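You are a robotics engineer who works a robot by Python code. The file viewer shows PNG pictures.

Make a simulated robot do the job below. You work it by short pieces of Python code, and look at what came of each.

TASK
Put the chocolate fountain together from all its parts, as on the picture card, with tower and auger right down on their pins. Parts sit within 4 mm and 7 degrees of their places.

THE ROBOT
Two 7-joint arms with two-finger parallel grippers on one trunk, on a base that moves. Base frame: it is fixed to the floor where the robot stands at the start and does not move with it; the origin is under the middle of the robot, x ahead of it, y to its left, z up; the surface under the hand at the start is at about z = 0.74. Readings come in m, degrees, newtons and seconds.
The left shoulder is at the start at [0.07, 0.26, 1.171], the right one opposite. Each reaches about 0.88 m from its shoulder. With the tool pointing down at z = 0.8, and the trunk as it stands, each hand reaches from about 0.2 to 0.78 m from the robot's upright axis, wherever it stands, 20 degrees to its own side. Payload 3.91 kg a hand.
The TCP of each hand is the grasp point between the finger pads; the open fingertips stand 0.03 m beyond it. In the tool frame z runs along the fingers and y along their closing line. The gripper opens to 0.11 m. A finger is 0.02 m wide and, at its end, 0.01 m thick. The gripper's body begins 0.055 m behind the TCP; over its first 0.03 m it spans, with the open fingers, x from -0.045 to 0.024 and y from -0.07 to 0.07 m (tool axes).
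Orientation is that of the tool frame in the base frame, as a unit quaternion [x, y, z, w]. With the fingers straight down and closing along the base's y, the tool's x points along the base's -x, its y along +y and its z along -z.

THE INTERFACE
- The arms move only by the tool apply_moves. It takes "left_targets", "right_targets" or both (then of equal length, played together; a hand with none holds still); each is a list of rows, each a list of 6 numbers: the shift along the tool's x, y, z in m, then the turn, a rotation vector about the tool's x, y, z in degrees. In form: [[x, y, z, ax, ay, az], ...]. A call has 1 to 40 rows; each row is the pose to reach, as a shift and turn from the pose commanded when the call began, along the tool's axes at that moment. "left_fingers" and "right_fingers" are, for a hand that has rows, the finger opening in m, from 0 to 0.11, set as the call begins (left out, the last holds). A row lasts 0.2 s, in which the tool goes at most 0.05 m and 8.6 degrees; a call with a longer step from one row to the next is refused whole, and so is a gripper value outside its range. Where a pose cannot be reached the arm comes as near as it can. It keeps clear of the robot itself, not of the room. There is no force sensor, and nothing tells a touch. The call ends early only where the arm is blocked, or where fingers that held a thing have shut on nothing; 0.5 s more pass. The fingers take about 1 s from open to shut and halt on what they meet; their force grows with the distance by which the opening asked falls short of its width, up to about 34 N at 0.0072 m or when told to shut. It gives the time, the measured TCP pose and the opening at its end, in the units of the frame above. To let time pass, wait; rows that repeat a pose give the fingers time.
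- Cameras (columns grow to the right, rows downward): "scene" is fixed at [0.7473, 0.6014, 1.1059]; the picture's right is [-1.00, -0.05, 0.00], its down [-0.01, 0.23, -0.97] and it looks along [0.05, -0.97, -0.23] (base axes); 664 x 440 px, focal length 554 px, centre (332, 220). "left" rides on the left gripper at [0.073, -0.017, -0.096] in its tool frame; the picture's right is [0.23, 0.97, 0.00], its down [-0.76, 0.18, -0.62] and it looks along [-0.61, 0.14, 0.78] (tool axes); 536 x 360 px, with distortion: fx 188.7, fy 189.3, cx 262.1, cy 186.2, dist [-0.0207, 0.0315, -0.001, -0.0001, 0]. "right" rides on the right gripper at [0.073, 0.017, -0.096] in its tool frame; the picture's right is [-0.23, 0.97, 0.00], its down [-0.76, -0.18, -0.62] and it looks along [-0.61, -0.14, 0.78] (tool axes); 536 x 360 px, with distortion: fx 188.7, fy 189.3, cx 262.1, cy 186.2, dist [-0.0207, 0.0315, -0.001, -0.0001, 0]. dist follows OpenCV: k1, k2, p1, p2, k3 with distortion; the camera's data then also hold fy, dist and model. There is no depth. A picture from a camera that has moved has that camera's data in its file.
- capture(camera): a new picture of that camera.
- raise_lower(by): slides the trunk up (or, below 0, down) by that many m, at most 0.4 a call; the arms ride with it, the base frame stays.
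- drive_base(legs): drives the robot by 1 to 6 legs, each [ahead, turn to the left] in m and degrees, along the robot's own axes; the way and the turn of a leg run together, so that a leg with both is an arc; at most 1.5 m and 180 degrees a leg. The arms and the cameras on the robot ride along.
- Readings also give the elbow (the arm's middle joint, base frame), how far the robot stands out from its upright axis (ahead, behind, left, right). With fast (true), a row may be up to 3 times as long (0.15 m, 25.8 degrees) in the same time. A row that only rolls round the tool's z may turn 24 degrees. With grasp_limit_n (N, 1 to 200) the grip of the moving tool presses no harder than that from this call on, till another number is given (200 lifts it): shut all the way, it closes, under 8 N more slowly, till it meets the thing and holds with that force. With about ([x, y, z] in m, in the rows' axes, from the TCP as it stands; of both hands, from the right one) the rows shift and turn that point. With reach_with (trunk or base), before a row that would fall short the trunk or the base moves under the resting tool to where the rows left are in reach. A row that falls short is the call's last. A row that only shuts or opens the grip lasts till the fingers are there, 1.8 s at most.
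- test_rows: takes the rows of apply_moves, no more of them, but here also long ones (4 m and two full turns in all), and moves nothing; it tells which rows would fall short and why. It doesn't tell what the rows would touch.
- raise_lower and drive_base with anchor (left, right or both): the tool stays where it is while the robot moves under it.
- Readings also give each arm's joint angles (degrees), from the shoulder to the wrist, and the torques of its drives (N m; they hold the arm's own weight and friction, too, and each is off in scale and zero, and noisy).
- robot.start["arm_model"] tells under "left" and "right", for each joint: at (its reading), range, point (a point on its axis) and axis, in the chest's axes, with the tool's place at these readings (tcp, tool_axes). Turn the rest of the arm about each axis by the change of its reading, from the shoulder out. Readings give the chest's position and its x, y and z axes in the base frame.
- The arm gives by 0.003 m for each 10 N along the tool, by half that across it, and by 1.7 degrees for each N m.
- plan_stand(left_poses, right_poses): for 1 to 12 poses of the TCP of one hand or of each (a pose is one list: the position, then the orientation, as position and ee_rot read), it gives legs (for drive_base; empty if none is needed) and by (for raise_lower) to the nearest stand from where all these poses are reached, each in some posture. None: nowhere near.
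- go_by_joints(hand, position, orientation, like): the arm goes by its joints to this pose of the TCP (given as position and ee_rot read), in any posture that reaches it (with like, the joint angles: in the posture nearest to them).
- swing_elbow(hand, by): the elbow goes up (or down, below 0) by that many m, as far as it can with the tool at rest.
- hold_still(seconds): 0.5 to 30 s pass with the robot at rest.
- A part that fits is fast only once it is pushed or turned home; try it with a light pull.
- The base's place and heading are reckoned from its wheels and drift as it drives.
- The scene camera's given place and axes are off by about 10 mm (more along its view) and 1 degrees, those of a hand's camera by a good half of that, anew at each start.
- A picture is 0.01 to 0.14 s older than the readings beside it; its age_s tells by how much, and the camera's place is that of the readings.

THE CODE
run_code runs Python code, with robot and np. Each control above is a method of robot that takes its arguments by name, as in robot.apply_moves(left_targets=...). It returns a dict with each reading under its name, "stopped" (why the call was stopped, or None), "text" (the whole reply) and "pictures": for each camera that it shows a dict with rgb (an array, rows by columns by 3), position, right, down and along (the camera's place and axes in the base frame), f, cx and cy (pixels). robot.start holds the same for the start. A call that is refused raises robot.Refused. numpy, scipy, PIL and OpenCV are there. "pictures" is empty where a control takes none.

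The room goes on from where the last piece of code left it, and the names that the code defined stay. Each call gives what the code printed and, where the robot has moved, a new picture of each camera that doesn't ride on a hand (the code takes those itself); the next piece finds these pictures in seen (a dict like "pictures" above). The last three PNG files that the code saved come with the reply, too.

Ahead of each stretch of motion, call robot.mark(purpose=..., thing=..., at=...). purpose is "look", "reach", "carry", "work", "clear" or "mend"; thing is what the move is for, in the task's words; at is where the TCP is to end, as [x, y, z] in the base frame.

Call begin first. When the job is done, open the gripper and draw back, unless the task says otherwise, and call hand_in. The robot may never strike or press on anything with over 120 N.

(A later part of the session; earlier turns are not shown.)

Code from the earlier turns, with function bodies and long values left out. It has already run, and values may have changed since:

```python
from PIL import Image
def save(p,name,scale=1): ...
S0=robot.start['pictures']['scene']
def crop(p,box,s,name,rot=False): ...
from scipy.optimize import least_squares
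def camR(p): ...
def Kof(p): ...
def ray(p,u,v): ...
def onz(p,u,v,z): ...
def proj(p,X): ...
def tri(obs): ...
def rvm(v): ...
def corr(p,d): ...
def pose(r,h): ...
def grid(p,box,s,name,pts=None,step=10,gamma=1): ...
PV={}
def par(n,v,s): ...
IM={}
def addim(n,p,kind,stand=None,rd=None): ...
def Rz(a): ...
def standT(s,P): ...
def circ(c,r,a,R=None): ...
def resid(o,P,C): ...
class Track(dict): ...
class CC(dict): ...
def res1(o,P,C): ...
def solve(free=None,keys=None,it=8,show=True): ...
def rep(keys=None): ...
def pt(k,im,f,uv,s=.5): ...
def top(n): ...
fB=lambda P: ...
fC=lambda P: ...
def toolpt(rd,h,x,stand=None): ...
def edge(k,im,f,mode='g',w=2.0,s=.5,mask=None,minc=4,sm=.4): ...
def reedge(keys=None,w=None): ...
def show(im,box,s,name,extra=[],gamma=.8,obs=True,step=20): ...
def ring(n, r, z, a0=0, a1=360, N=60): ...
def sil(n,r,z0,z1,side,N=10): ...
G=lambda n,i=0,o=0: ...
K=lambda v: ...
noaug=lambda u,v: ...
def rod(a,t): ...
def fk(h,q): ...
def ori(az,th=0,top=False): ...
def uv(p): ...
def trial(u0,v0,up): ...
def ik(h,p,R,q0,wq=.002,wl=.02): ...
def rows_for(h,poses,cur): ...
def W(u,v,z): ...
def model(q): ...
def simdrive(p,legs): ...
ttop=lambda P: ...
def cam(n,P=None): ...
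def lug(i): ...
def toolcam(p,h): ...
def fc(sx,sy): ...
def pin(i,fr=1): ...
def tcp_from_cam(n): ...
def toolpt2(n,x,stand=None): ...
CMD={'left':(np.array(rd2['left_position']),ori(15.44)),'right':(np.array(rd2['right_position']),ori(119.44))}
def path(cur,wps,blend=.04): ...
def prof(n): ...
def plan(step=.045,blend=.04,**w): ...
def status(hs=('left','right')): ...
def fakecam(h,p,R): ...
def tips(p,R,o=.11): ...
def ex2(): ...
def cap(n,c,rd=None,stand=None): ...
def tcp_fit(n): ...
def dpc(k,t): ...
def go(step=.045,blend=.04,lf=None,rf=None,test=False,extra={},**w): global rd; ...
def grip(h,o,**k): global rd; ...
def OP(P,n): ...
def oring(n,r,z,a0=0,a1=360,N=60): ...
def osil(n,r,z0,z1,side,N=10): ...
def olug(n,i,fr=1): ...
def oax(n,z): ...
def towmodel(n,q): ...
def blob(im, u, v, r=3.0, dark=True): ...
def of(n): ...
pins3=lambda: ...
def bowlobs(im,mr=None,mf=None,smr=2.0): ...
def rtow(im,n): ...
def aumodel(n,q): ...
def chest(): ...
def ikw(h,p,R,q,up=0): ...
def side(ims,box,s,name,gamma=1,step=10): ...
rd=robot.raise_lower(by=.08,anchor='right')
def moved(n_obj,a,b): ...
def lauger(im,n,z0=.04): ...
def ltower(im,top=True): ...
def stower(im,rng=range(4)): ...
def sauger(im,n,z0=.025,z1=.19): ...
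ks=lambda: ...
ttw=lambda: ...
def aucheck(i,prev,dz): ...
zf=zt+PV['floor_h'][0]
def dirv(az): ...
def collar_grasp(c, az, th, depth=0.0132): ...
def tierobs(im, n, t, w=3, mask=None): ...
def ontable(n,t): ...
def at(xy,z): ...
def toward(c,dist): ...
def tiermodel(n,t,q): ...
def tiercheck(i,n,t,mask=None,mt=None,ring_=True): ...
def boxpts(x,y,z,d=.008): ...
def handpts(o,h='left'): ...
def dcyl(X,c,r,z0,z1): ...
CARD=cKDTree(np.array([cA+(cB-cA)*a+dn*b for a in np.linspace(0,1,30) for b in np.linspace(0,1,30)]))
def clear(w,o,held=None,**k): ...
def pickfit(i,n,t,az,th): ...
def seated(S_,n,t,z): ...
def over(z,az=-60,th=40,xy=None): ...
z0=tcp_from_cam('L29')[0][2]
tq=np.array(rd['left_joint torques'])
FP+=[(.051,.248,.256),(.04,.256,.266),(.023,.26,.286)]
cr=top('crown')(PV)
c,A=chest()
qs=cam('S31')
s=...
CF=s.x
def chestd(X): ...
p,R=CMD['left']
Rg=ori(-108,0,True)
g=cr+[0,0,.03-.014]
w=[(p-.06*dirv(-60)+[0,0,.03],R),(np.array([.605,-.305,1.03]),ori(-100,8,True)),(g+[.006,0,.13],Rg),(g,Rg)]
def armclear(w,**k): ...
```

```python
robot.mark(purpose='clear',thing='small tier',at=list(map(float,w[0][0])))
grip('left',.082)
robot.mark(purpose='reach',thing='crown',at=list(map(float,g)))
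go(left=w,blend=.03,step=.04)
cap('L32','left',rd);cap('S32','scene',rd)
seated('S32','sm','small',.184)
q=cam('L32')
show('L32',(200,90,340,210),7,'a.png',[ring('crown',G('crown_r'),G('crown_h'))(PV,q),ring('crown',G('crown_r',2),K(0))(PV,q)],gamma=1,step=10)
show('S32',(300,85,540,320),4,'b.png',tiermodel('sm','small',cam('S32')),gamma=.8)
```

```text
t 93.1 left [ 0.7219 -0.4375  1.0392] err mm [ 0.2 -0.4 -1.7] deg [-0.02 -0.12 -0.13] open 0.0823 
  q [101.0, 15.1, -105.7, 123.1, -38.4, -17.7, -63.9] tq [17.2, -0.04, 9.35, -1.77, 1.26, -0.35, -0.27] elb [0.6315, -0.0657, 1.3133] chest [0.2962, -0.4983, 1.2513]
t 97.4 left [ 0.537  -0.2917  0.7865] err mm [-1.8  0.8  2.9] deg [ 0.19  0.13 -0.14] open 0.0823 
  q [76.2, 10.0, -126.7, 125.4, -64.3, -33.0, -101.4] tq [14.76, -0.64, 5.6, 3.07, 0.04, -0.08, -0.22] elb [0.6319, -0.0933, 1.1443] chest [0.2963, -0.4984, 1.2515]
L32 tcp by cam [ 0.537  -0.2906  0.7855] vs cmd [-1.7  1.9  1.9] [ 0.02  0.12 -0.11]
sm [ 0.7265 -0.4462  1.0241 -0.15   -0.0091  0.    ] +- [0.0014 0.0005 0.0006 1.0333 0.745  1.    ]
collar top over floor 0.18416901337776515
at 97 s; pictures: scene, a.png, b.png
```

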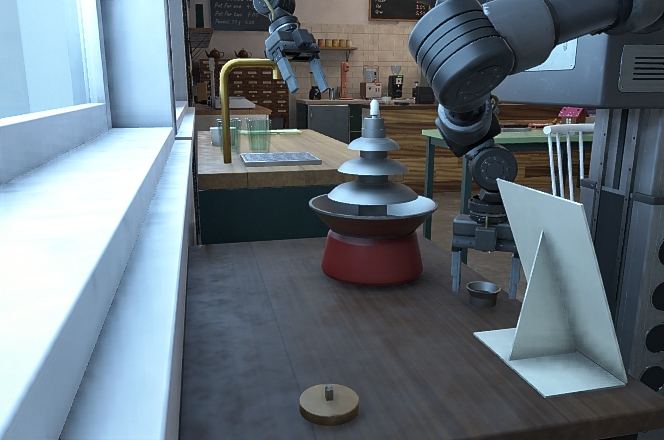

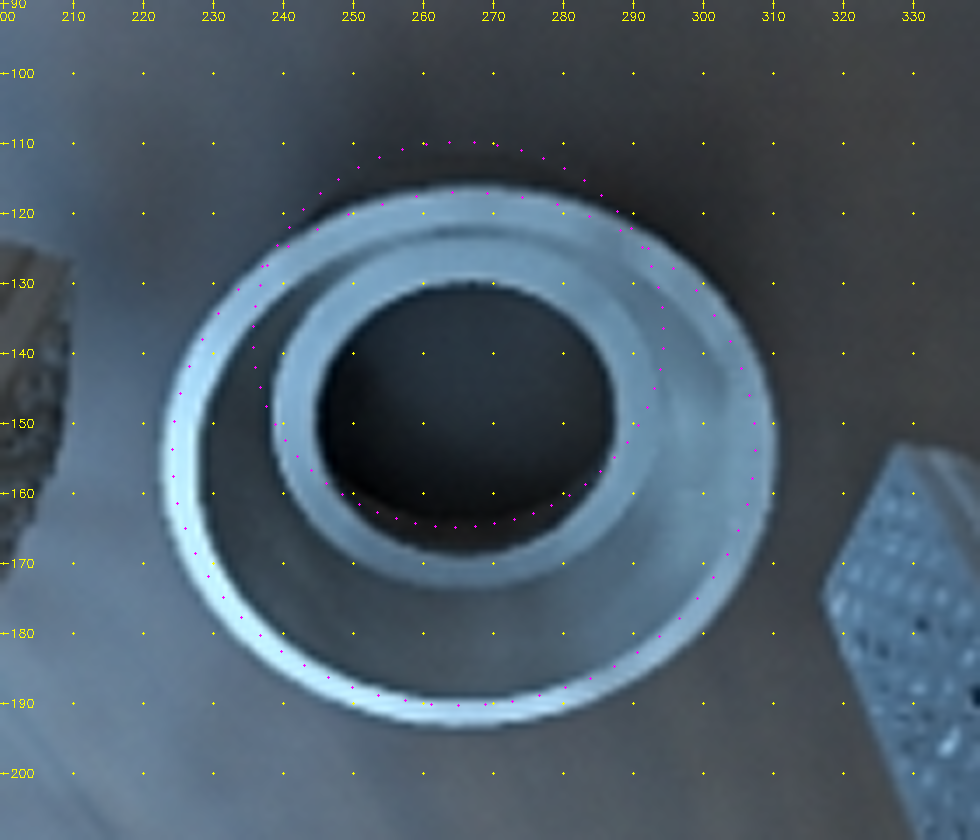

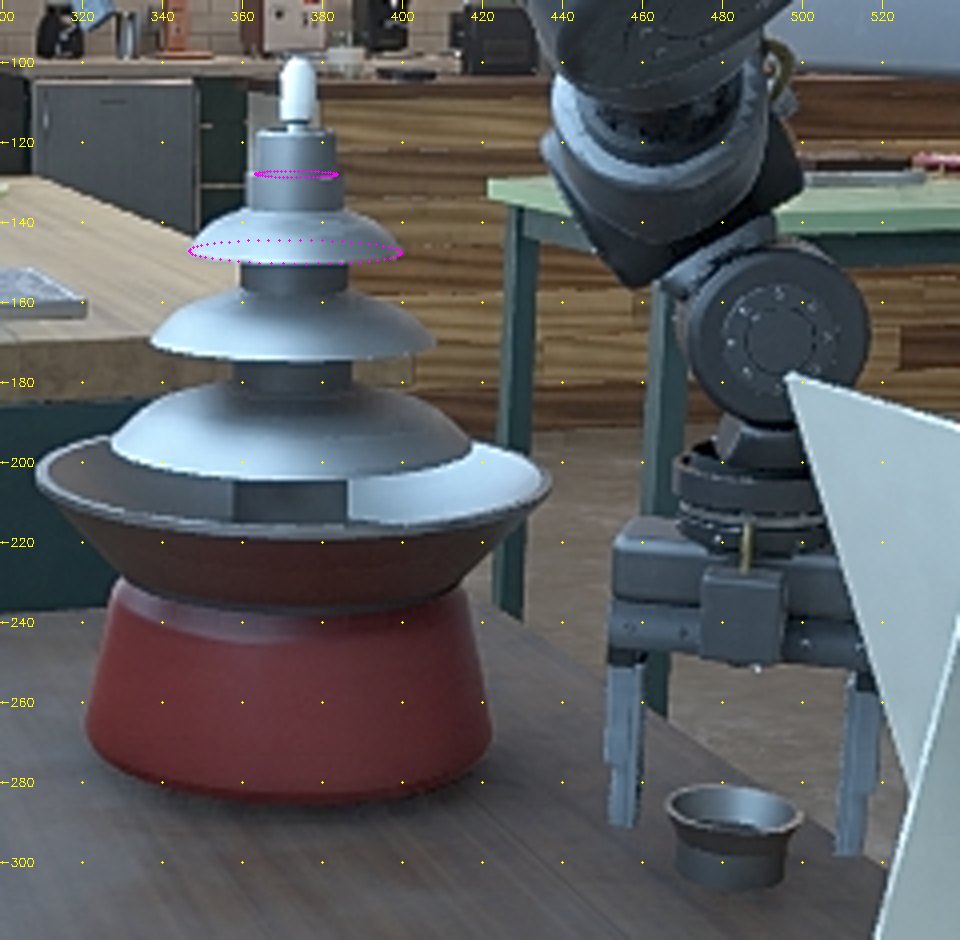

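```python
par('crw',[.0293,.0158,-.011],np.array([.001,.002,.003]))
def crownobs(im,n,w=3,mo=None,mi=None):
    edge('co',im,oring(n,G('crw',0),K(0),N=72),'g',w,minc=8,s=.4,mask=mo)
    edge('chole',im,oring(n,G('crw',1),G('crw',2),N=48),'g',w,minc=8,s=.4,mask=mi)
ontable('cr0','crown')
edge('ridge','L32',oring('cr0',G('crown_r'),K(0)),'r',3,sm=1.8,minc=2);solve(free=['n_L32'],keys=of(['L32']),show=False)
crownobs('L32','cr0',2.2);solve(show=False,it=2);reedge(of(['L32']),1.5);solve(show=['n_L32','crw','crown','crown_h','crown_r'],it=3);rep(of(['L32']))
cr=top('crown')(PV);p,R=tcp_fit('L32');e=cr+[0,0,.017]-p;print(e*1e3,R[:,2])
show('L32',(200,90,340,210),6,'a.png',gamma=1,step=10)
assert np.linalg.norm(e)<.005
p,R=CMD['left'];go(left=[(p+e,R)],lf=0.0)
cap('L33','left',rd);cap('S33','scene',rd)
side(['L32','L33'],(200,90,340,210),4,'b.png',1,20);side(['S32','S33'],(450,260,520,320),8,'c.png',.7,20)
```

```text
crown [ 0.5387 -0.2924] +- [0.0003 0.0004]
crown_h [0.0284] +- [0.0003]
crown_r [0.0275 0.03   0.0229] +- [0.0001 0.005  0.0002]
n_L32 [-0.0004 -0.0006 -0.      0.034  -0.0005  0.0087] +- [0.0004 0.0005 0.0005 0.0958 0.0957 0.0992]
crw [ 0.0289  0.0155 -0.0128] +- [0.0002 0.0001 0.0003]
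L32:ridge n=60 mean -0.01 rms 0.27
L32:co n=72 mean 0.02 rms 0.15
L32:chole n=48 mean 0.00 rms 0.13
[ 1.2914 -1.1725 -0.3278] [-0.0023 -0.0003 -1.    ]
t 98.5 left [ 0.5392 -0.2928  0.7848] err mm [-0.9  0.9  1.5] deg [ 0.19  0.13 -0.14] open 0.0562 
  q [76.2, 9.8, -126.5, 125.0, -64.3, -32.7, -101.5] tq [14.47, -0.75, 5.95, 2.68, 0.02, -0.13, -0.29] elb [0.6353, -0.0924, 1.1444] chest [0.2963, -0.4981, 1.2515]
L33 tcp by cam [ 0.5391 -0.2927  0.7861] vs cmd [-0.9  1.   2.7] [-0.03  0.1  -0.15]
at 99 s; pictures: scene, a.png, b.png, c.png
```

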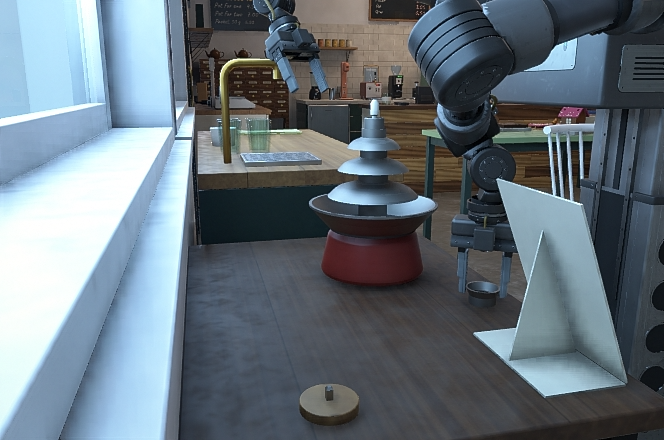

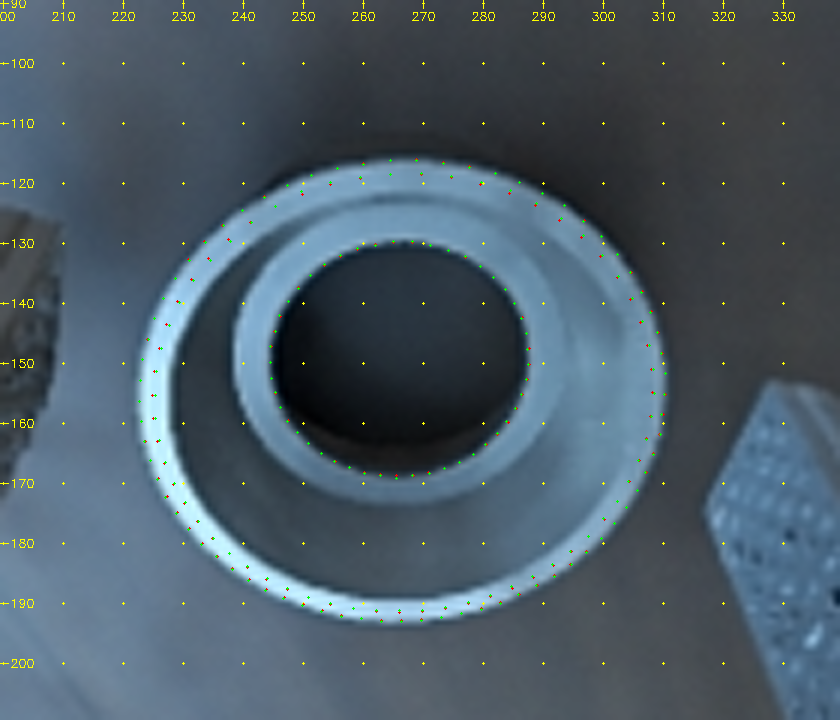

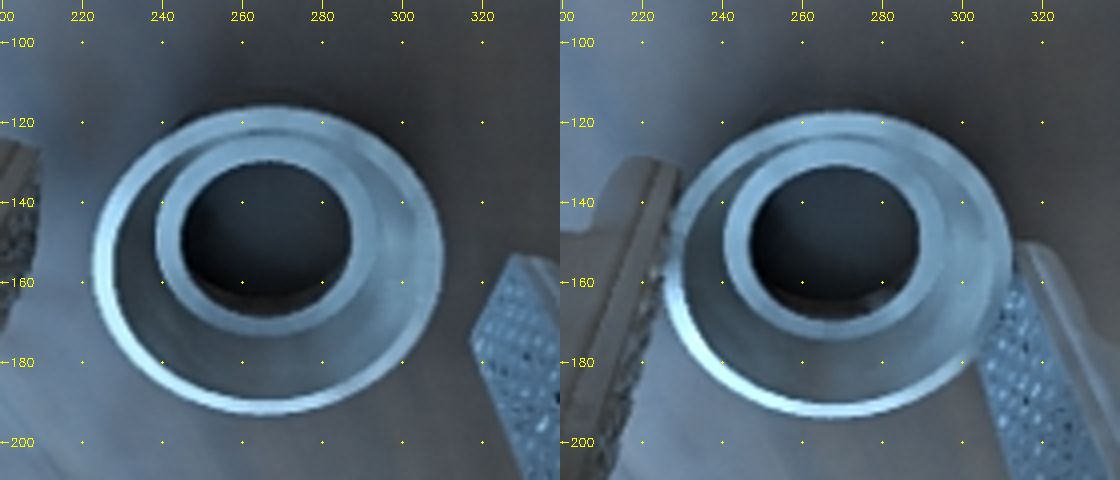

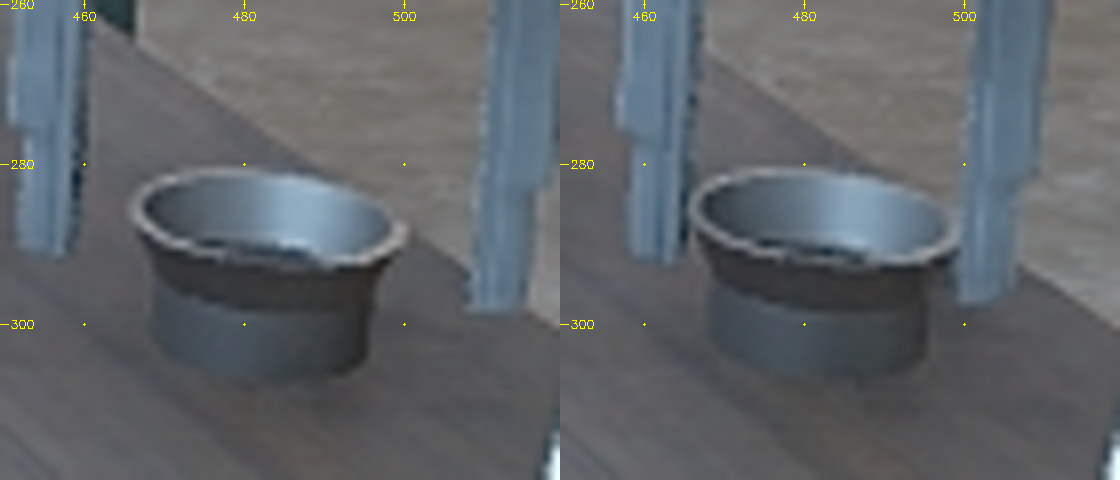

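```python
pg,Rg=CMD['left'];tc=ttw();o=np.array([-.0003,.0005,.0175])
zo=zf+.2383+.0284+.018
w=[(pg+[.006,0,.135],Rg),(np.r_[toward(cr,.085),zo]+o,Rg),(np.r_[tc[:2],zo]+o,Rg),(tc+[0,0,.0345]+o,Rg)]
held=(circ(cr-[0,0,.0284],.029,np.arange(0,360,10.))-pg)@Rg
clear(w,.056,held,step=.032,blend=.025);PS=go(test=True,left=w,step=.032,blend=.025)
assert 'every row' in robot.test_rows(left_targets=rows_for('left',PS['left'],CMD['left']))['text']
robot.mark(purpose='carry',thing='crown',at=list(map(float,tc+[0,0,.018]+o)))
go(left=w,step=.032,blend=.025,lf=0.0)
cap('L34','left',rd);cap('S34','scene',rd);cap('R34','right',rd)
par('cr34',[*tc[:2],tc[2]+.0345,0,0,0],np.array([.004,.004,.004,1.5,1.5,1]))
def crmodel(n,q): return [oring(n,G('crw',0),K(0))(PV,q),oring(n,G('crw',1),G('crw',2))(PV,q),oring(n,G('crown_r',2),lambda P:-P['crown_h'][0],-90,90,30)(PV,q)]
q=cam('L34')
show('L34',(180,20,360,210),5,'a.png',crmodel('cr34',q)+tiermodel('sm','small',q)[1:]+tiermodel('md','mid',q)[1:]+tiermodel('lg','large',q)[1:],gamma=1.2,step=10)
show('S34',(335,80,415,150),10,'b.png',crmodel('cr34',cam('S34')),gamma=.8)
show('R34',(225,160,295,235),10,'c.png',crmodel('cr34',cam('R34')),gamma=1,step=10)
```

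```text
[ 0.541 -0.294  0.796] fount 0.048 card 0.067 right 0.399 umax 0.504 zmin 0.752
[ 0.542 -0.294  0.821] fount 0.048 card 0.068 right 0.393 umax 0.505 zmin 0.777
[ 0.543 -0.294  0.853] fount 0.052 card 0.069 right 0.381 umax 0.506 zmin 0.809
[ 0.545 -0.294  0.885] fount 0.067 card 0.072 right 0.372 umax 0.507 zmin 0.841
[ 0.548 -0.296  0.915] fount 0.068 card 0.078 right 0.362 umax 0.510 zmin 0.871
[ 0.559 -0.304  0.943] fount 0.063 card 0.090 right 0.346 umax 0.518 zmin 0.899
[ 0.572 -0.316  0.969] fount 0.065 card 0.111 right 0.327 umax 0.528 zmin 0.925
[ 0.586 -0.328  0.995] fount 0.075 card 0.129 right 0.310 umax 0.537 zmin 0.951
[ 0.599 -0.339  1.022] fount 0.070 card 0.144 right 0.292 umax 0.547 zmin 0.978
[ 0.612 -0.351  1.048] fount 0.063 card 0.161 right 0.278 umax 0.557 zmin 1.004
[ 0.626 -0.362  1.074] fount 0.063 card 0.182 right 0.264 umax 0.567 zmin 1.030
[ 0.639 -0.374  1.1  ] fount 0.061 card 0.205 right 0.251 umax 0.576 zmin 1.056
[ 0.653 -0.385  1.126] fount 0.050 card 0.231 right 0.236 umax 0.586 zmin 1.082
[ 0.671 -0.401  1.14 ] fount 0.039 card 0.257 right 0.215 umax 0.600 zmin 1.097
[ 0.695 -0.42   1.142] fount 0.020 card 0.283 right 0.186 umax 0.617 zmin 1.098
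[ 0.717 -0.438  1.139] fount 0.017 card 0.305 right 0.158 umax 0.633 zmin 1.095
[ 0.726 -0.445  1.123] fount 0.017 card 0.309 right 0.143 umax 0.640 zmin 1.079
[ 0.727 -0.446  1.106] fount 0.018 card 0.305 right 0.140 umax 0.640 zmin 1.062
[ 0.727 -0.446  1.096] fount 0.011 card 0.302 right 0.140 umax 0.640 zmin 1.052
19 rows: every row is in reach
t 102.8 left [ 0.7275 -0.4463  1.0979] err mm [ 1.  -0.5  1.4] deg [ 0.19  0.13 -0.14] open 0.0562 
  q [118.6, -9.0, -103.5, 96.5, -68.6, 26.2, -106.5] tq [16.37, 4.16, 8.05, -4.86, 0.03, -0.13, -0.24] elb [0.6387, -0.2295, 1.4217] chest [0.2963, -0.4983, 1.2512]
L34 tcp by cam [ 0.7281 -0.4456  1.0963] vs cmd [ 1.5  0.2 -0.1] [-0.04  0.25 -0.21]
R34 tcp by cam [ 0.8721 -0.6203  1.1172] vs cmd [ 2.1 -0.3 -2.8] [ 0.07  0.02 -0.18]
at 103 s; pictures: scene, a.png, b.png, c.png
```

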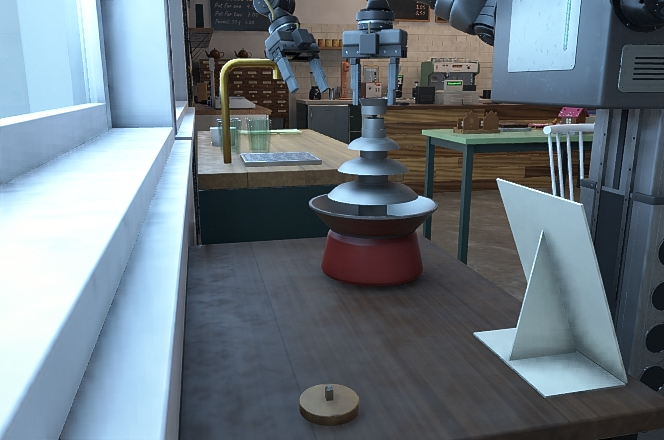

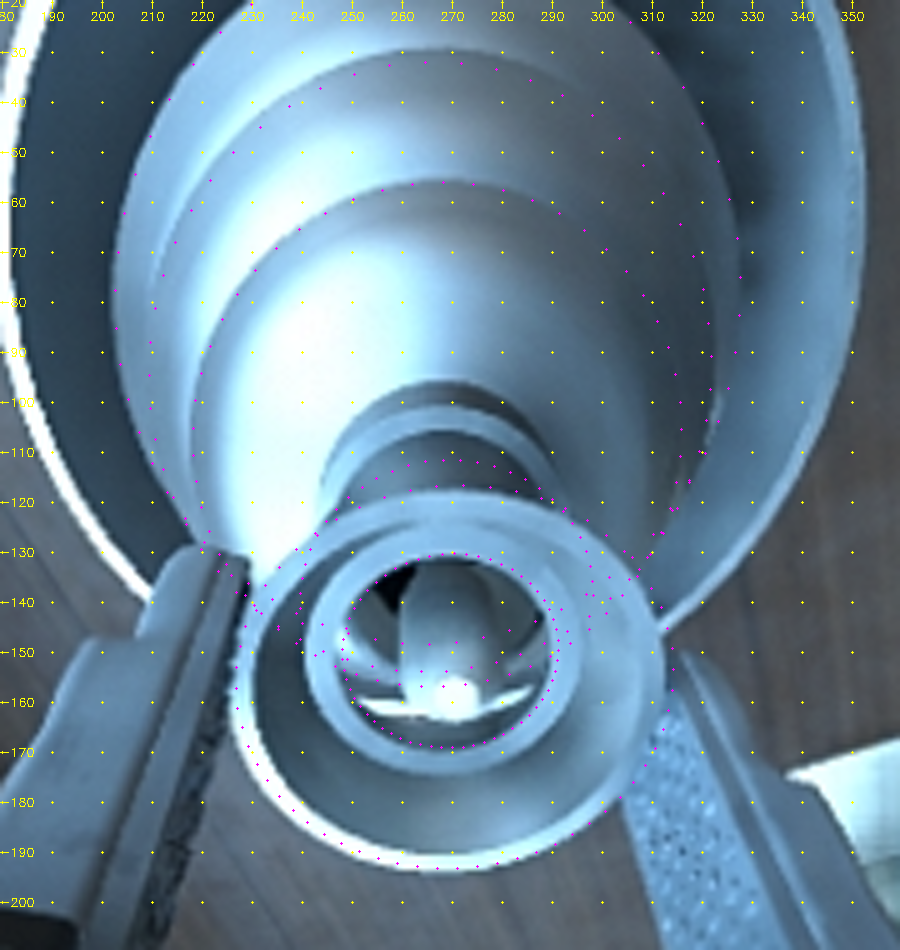

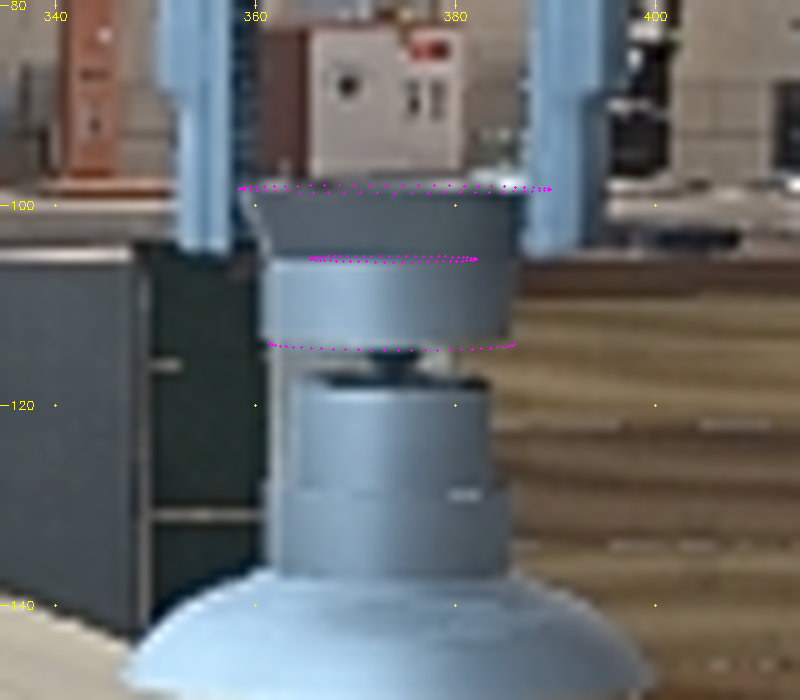

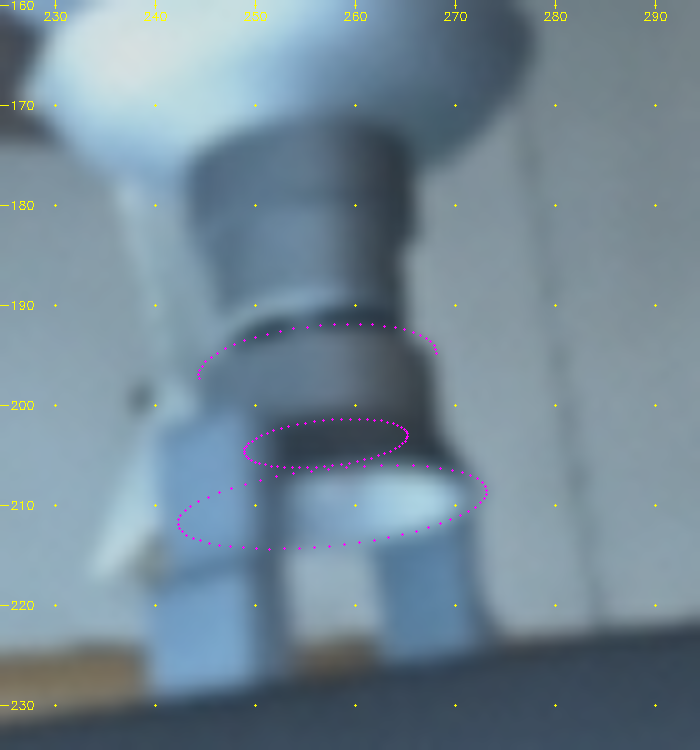

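```python
n='cr34'
crownobs('L34',n,2,lambda u,v:v>165 or (v<135 and u>255),lambda u,v:v<143 or v>160)
edge('rim','L34',ring('bowl',G('bowl_r'),G('bowl_h'),N=120),'r',2.5,sm=1.5,mask=lambda u,v:v<130,minc=1.5)
par('smz',.1843,.0006)
edge('smtop','L34',oring('tw',G('small_r'),G('smz'),-70,70,24),'r',2,sm=1.5,minc=1.5)
edge('smsk','L34',oring('tw',G('small_r',2),lambda P:P['smz'][0]-P['small_h'][0]+.001,-90,90,40),'g',2,minc=3,s=.8)
edge('bot','S34',oring(n,G('crown_r',2),lambda P:-P['crown_h'][0],-60,60,24),'g',1.5,minc=6)
for sd in(1,-1):
    edge('c%d'%sd,'S34',osil(n,G('crown_r',2),K(-.026),K(-.015),sd),'g',1.5,minc=4)
    edge('c%d'%sd,'R34',osil(n,G('crown_r',2),K(-.026),K(-.016),sd),'g',1.5,minc=4,sm=.8)
    edge('t%d'%sd,'R34',osil('tw',G('tow_r',0),K(.19),K(.2),sd),'g',1.5,minc=4,sm=.8)
    edge('s%d'%sd,'R34',osil('tw',G('small_r',1),K(.172),K(.182),sd),'g',1.5,minc=4,sm=.8)
ks=lambda:of(['L34','S34','R34'])
solve(free=[n,'n_L34','n_R34','smz'],keys=ks(),show=False);reedge(ks(),1.3);solve(free=[n,'n_L34','n_R34','smz'],keys=ks());rep(ks())
e=oax(n,K(-.0284))(PV)-ttw();print('crown bottom vs tower top',e*1e3)
show('L34',(170,10,360,210),5,'a.png',gamma=1,step=20)
```

```text
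n_L34 [ 0.0002  0.0001  0.0003 -0.011  -0.0097 -0.0121] +- [0.0003 0.0003 0.0003 0.0764 0.0751 0.0863]
n_R34 [-0.     -0.     -0.      0.0014 -0.0054 -0.0058] +- [0.0005 0.0008 0.0006 0.0992 0.0784 0.0986]
cr34 [ 0.7276 -0.4458  1.0793 -0.2076 -0.5387 -0.    ] +- [0.0002 0.0002 0.0003 0.4524 0.5577 1.    ]
smz [0.1847] +- [0.0005]
L34:co n=47 mean 0.06 rms 0.19
L34:chole n=34 mean 0.08 rms 0.13
L34:rim n=52 mean -0.25 rms 0.44
L34:smtop n=24 mean -0.11 rms 0.43
L34:smsk n=28 mean 0.35 rms 0.45
S34:bot n=23 mean 0.13 rms 0.57
S34:c1 n=10 mean 0.44 rms 0.54
R34:c1 n=7 mean 0.06 rms 0.28
R34:t1 n=10 mean -0.11 rms 0.23
R34:s1 n=10 mean 0.02 rms 0.08
S34:c-1 n=10 mean -0.28 rms 0.30
R34:c-1 n=10 mean -0.02 rms 0.08
R34:t-1 n=10 mean 0.12 rms 0.16
R34:s-1 n=10 mean -0.05 rms 0.17
crown bottom vs tower top [1.043  0.414  6.3883]
at 103 s; pictures: a.png
```

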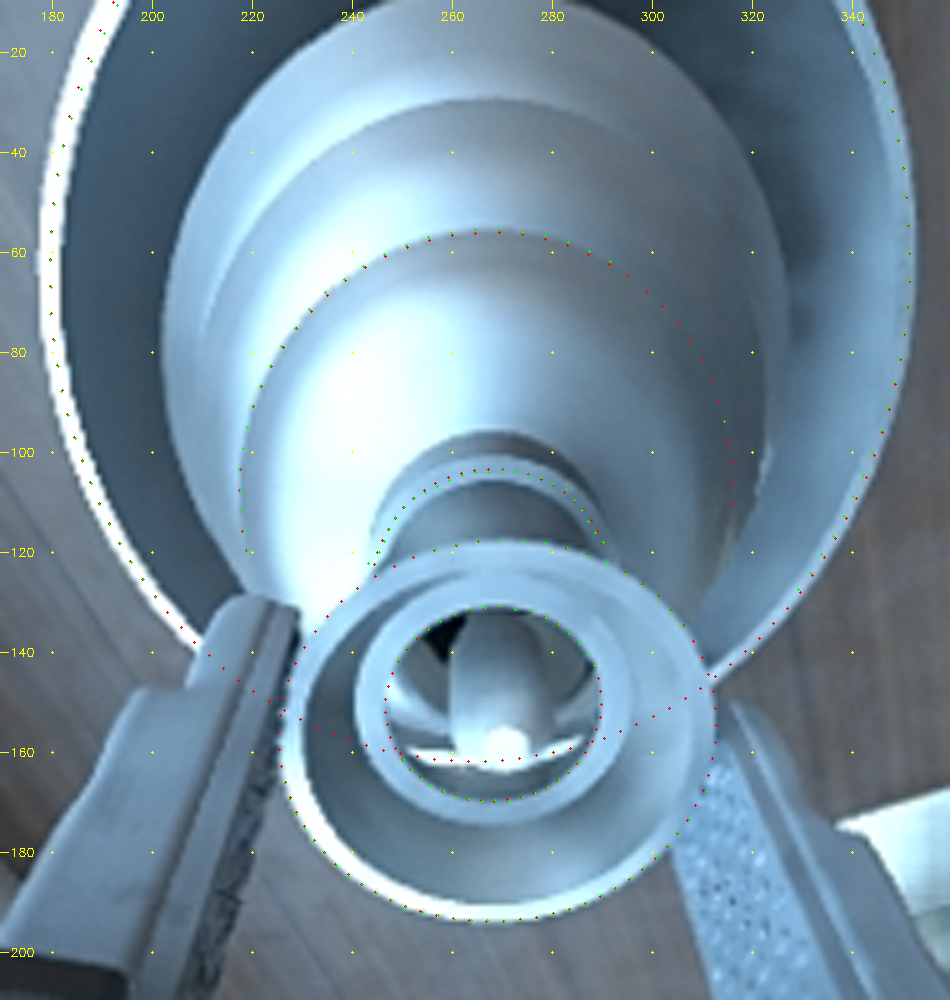

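```python
p,R=CMD['left'];d=np.array([-.0008,-.0003,0]);z0=tcp_from_cam('L34')[0][2];tq=np.array(rd['left_joint torques'])
go(left=[(p+d+[0,0,-.002],R),(p+d+[0,0,-.0175],R)],step=.005,blend=.001,lf=0.0)
cap('L35','left',rd);cap('S35','scene',rd);print('went down',(z0-tcp_from_cam('L35')[0][2])*1e3,np.array(rd['left_joint torques'])-tq)
side(['L34','L35'],(215,90,325,205),5,'a.png',1,20);side(['S34','S35'],(345,85,405,145),10,'b.png',.8,10)
```

```text
t 104.3 left [ 0.726  -0.4458  1.08  ] err mm [0.3 0.3 1. ] deg [ 0.19  0.13 -0.14] open 0.0562 
  q [117.2, -9.5, -105.4, 97.3, -66.6, 24.3, -105.4] tq [16.19, 3.44, 7.87, -4.83, 0.02, -0.07, -0.28] elb [0.6376, -0.2301, 1.4092] chest [0.2964, -0.4981, 1.2514]
L35 tcp by cam [ 0.7261 -0.4449  1.0777] vs cmd [ 0.4  1.2 -1.3] [ 0.08  0.13 -0.06]
went down 18.63061236026553 [-0.18 -0.72 -0.18  0.03 -0.01  0.06 -0.04]
at 104 s; pictures: scene, a.png, b.png
```

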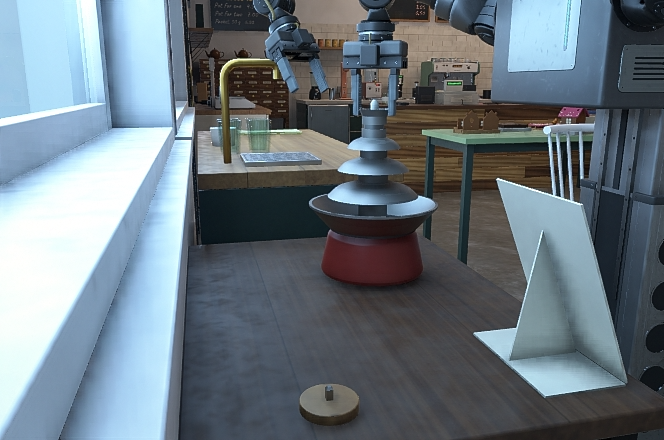

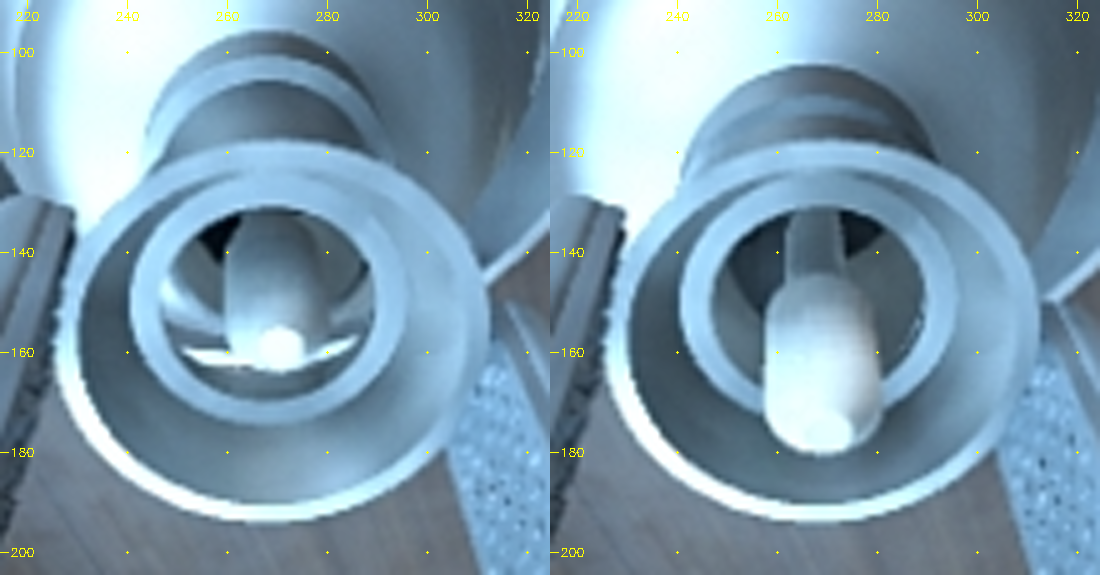

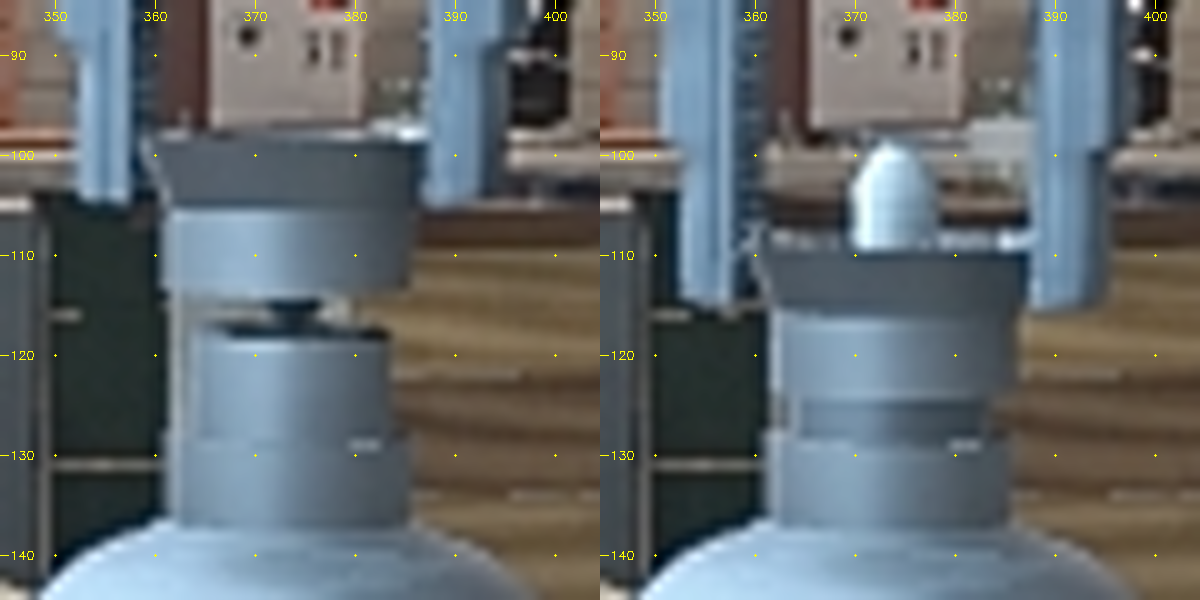

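```python
p,R=CMD['left']
robot.mark(purpose='work',thing='crown',at=list(map(float,p+[0,0,-.0025])))
go(left=[(p+[0,0,-.0025],R)],step=.003,blend=.001,lf=0.0)
cap('L36','left',rd);cap('S36','scene',rd);print('went down',(z0-tcp_from_cam('L36')[0][2])*1e3,np.array(rd['left_joint torques'])-tq)
side(['L35','L36'],(215,90,325,205),5,'a.png',1,20);side(['S35','S36'],(345,85,405,145),10,'b.png',.8,10)
```

```text
t 104.8 left [ 0.7255 -0.4461  1.08  ] err mm [-0.2 -0.   3.5] deg [ 0.16 -0.03 -0.07] open 0.0562 
  q [117.2, -9.6, -105.3, 97.4, -66.6, 24.1, -105.2] tq [14.34, 2.78, 6.92, -3.44, 0.13, 0.09, -0.21] elb [0.6376, -0.2301, 1.4092] chest [0.2959, -0.4982, 1.2515]
L36 tcp by cam [ 0.7261 -0.446   1.0772] vs cmd [0.4 0.1 0.7] [ 0.04  0.01 -0.13]
went down 19.169804157460835 [-2.03 -1.38 -1.13  1.42  0.1   0.22  0.03]
at 105 s; pictures: scene, a.png, b.png
```

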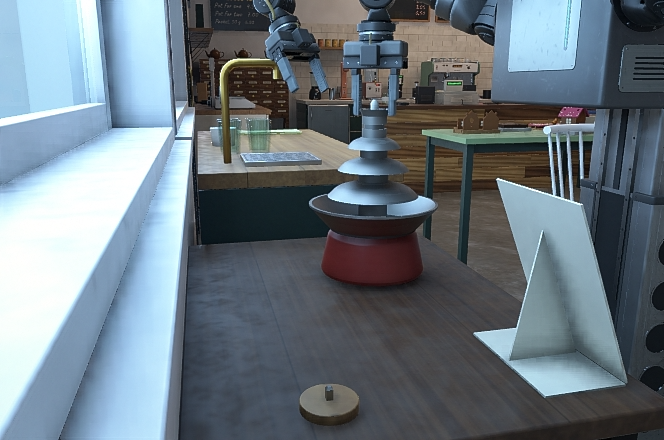

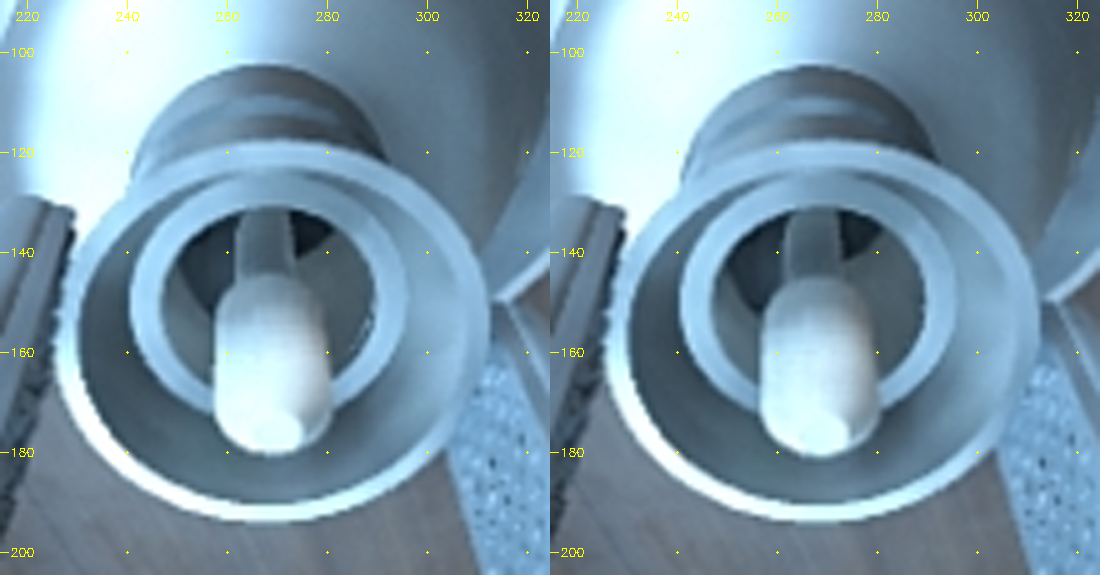

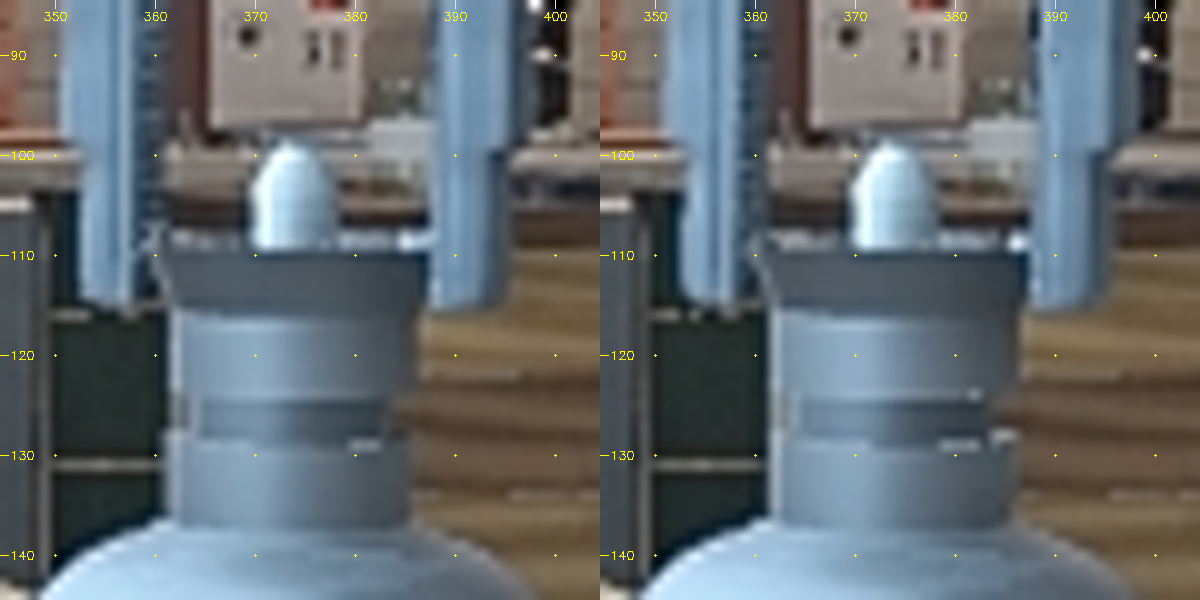

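```python
p,R=CMD['left'];pe=np.array([.71,-.24,1.19])
robot.mark(purpose='clear',thing='crown',at=list(map(float,pe)))
grip('left',.095)
go(left=[(p+[0,0,.08],R),(pe,R)],step=.04,blend=.03)
cap('S37','scene',rd);cap('R37','right',rd);status()
for n,t,z in(('lg','large',.102),('md','mid',.146),('sm','small',.184)): seated('S37',n,t,z)
par('crF',[*ttw()[:2],ttw()[2]+.016,0,0,0],1.)
ideal=lambda q:crmodel('crF',q)[::2]+aumodel('au',q)[1:3]+[oring('tw',G(t+'_r',2),K(z-PV[t+'_h'][0]),-90,90,30)(PV,q) for t,z in(('large',.102),('mid',.1465),('small',.1845))]+[ring('bowl',G('bowl_r'),G('bowl_h'))(PV,q)]
a=show('S37',(300,85,450,295),5,None,ideal(cam('S37')),gamma=.8)
card=np.array(Image.open('card.png').convert('RGB').resize((817,1050)))
Image.fromarray(np.hstack([a,card])).save('a.png')
show('R37',(180,30,320,230),5,'b.png',ideal(cam('R37')),gamma=1)
Image.fromarray(np.vstack([S0['rgb'][150:],IM['S37']['p']['rgb'][150:]])).resize((1328,1160),Image.LANCZOS).save('c.png')
```

```text
t 105.8 left [ 0.7255 -0.4459  1.0752] err mm [-0.2  0.2 -1.3] deg [ 0.16 -0.03 -0.07] open 0.095 
  q [117.0, -9.6, -105.4, 97.7, -66.5, 23.7, -105.0] tq [16.36, 4.05, 7.54, -4.73, 0.01, -0.1, -0.23] elb [0.6396, -0.2308, 1.4132] chest [0.296, -0.4981, 1.2513]
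t 108.3 left [ 0.7099 -0.2384  1.1899] err mm [-0.1  1.6 -0.1] deg [ 0.16 -0.03 -0.07] open 0.095 
  q [132.2, 19.1, -111.2, 109.8, -70.5, 35.1, -124.3] tq [14.98, 0.07, 7.13, -5.71, -0.09, -0.19, -0.22] elb [0.54, -0.0608, 1.4892] chest [0.2963, -0.4981, 1.2517]
R37 tcp by cam [ 0.872  -0.6202  1.1173] vs cmd [ 2.  -0.2 -2.7] [ 0.06  0.03 -0.19]
t 108.3 left [ 0.7099 -0.2384  1.1899] err mm [-0.1  1.6 -0.1] deg [ 0.16 -0.03 -0.07] open 0.095 
  q [132.2, 19.1, -111.2, 109.8, -70.5, 35.1, -124.3] tq [14.98, 0.07, 7.13, -5.71, -0.09, -0.19, -0.22] elb [0.54, -0.0608, 1.4892] chest [0.2963, -0.4981, 1.2517]
t 108.3 right [ 0.8723 -0.6199  1.1177] err mm [ 2.3  0.1 -2.3] deg [ 0.04  0.1  -0.2 ] open 0.0802 
  q [119.6, 37.5, -123.7, 88.7, -65.4, 52.5, 19.5] tq [20.02, -4.2, 7.66, -3.53, 0.22, 0.46, -0.02] elb [0.7627, -0.8575, 1.3893] chest [0.2963, -0.4981, 1.2517]
lg [ 0.7269 -0.4462  0.9416 -0.0474  0.3707 -0.    ] +- [0.0009 0.0005 0.0008 0.7354 0.527  1.    ]
collar top over floor 0.10166191719096074
md [ 0.7259 -0.4462  0.9854  2.1795 -0.4924  0.    ] +- [0.0012 0.0005 0.0008 0.8896 0.6158 1.    ]
collar top over floor 0.1454072069915564
sm [ 0.7268 -0.4462  1.0245 -0.5334  0.1515  0.    ] +- [0.0014 0.0005 0.0006 1.0342 0.7452 1.    ]
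collar top over floor 0.1845142315610271
at 108 s; pictures: scene, a.png, b.png, c.png
```

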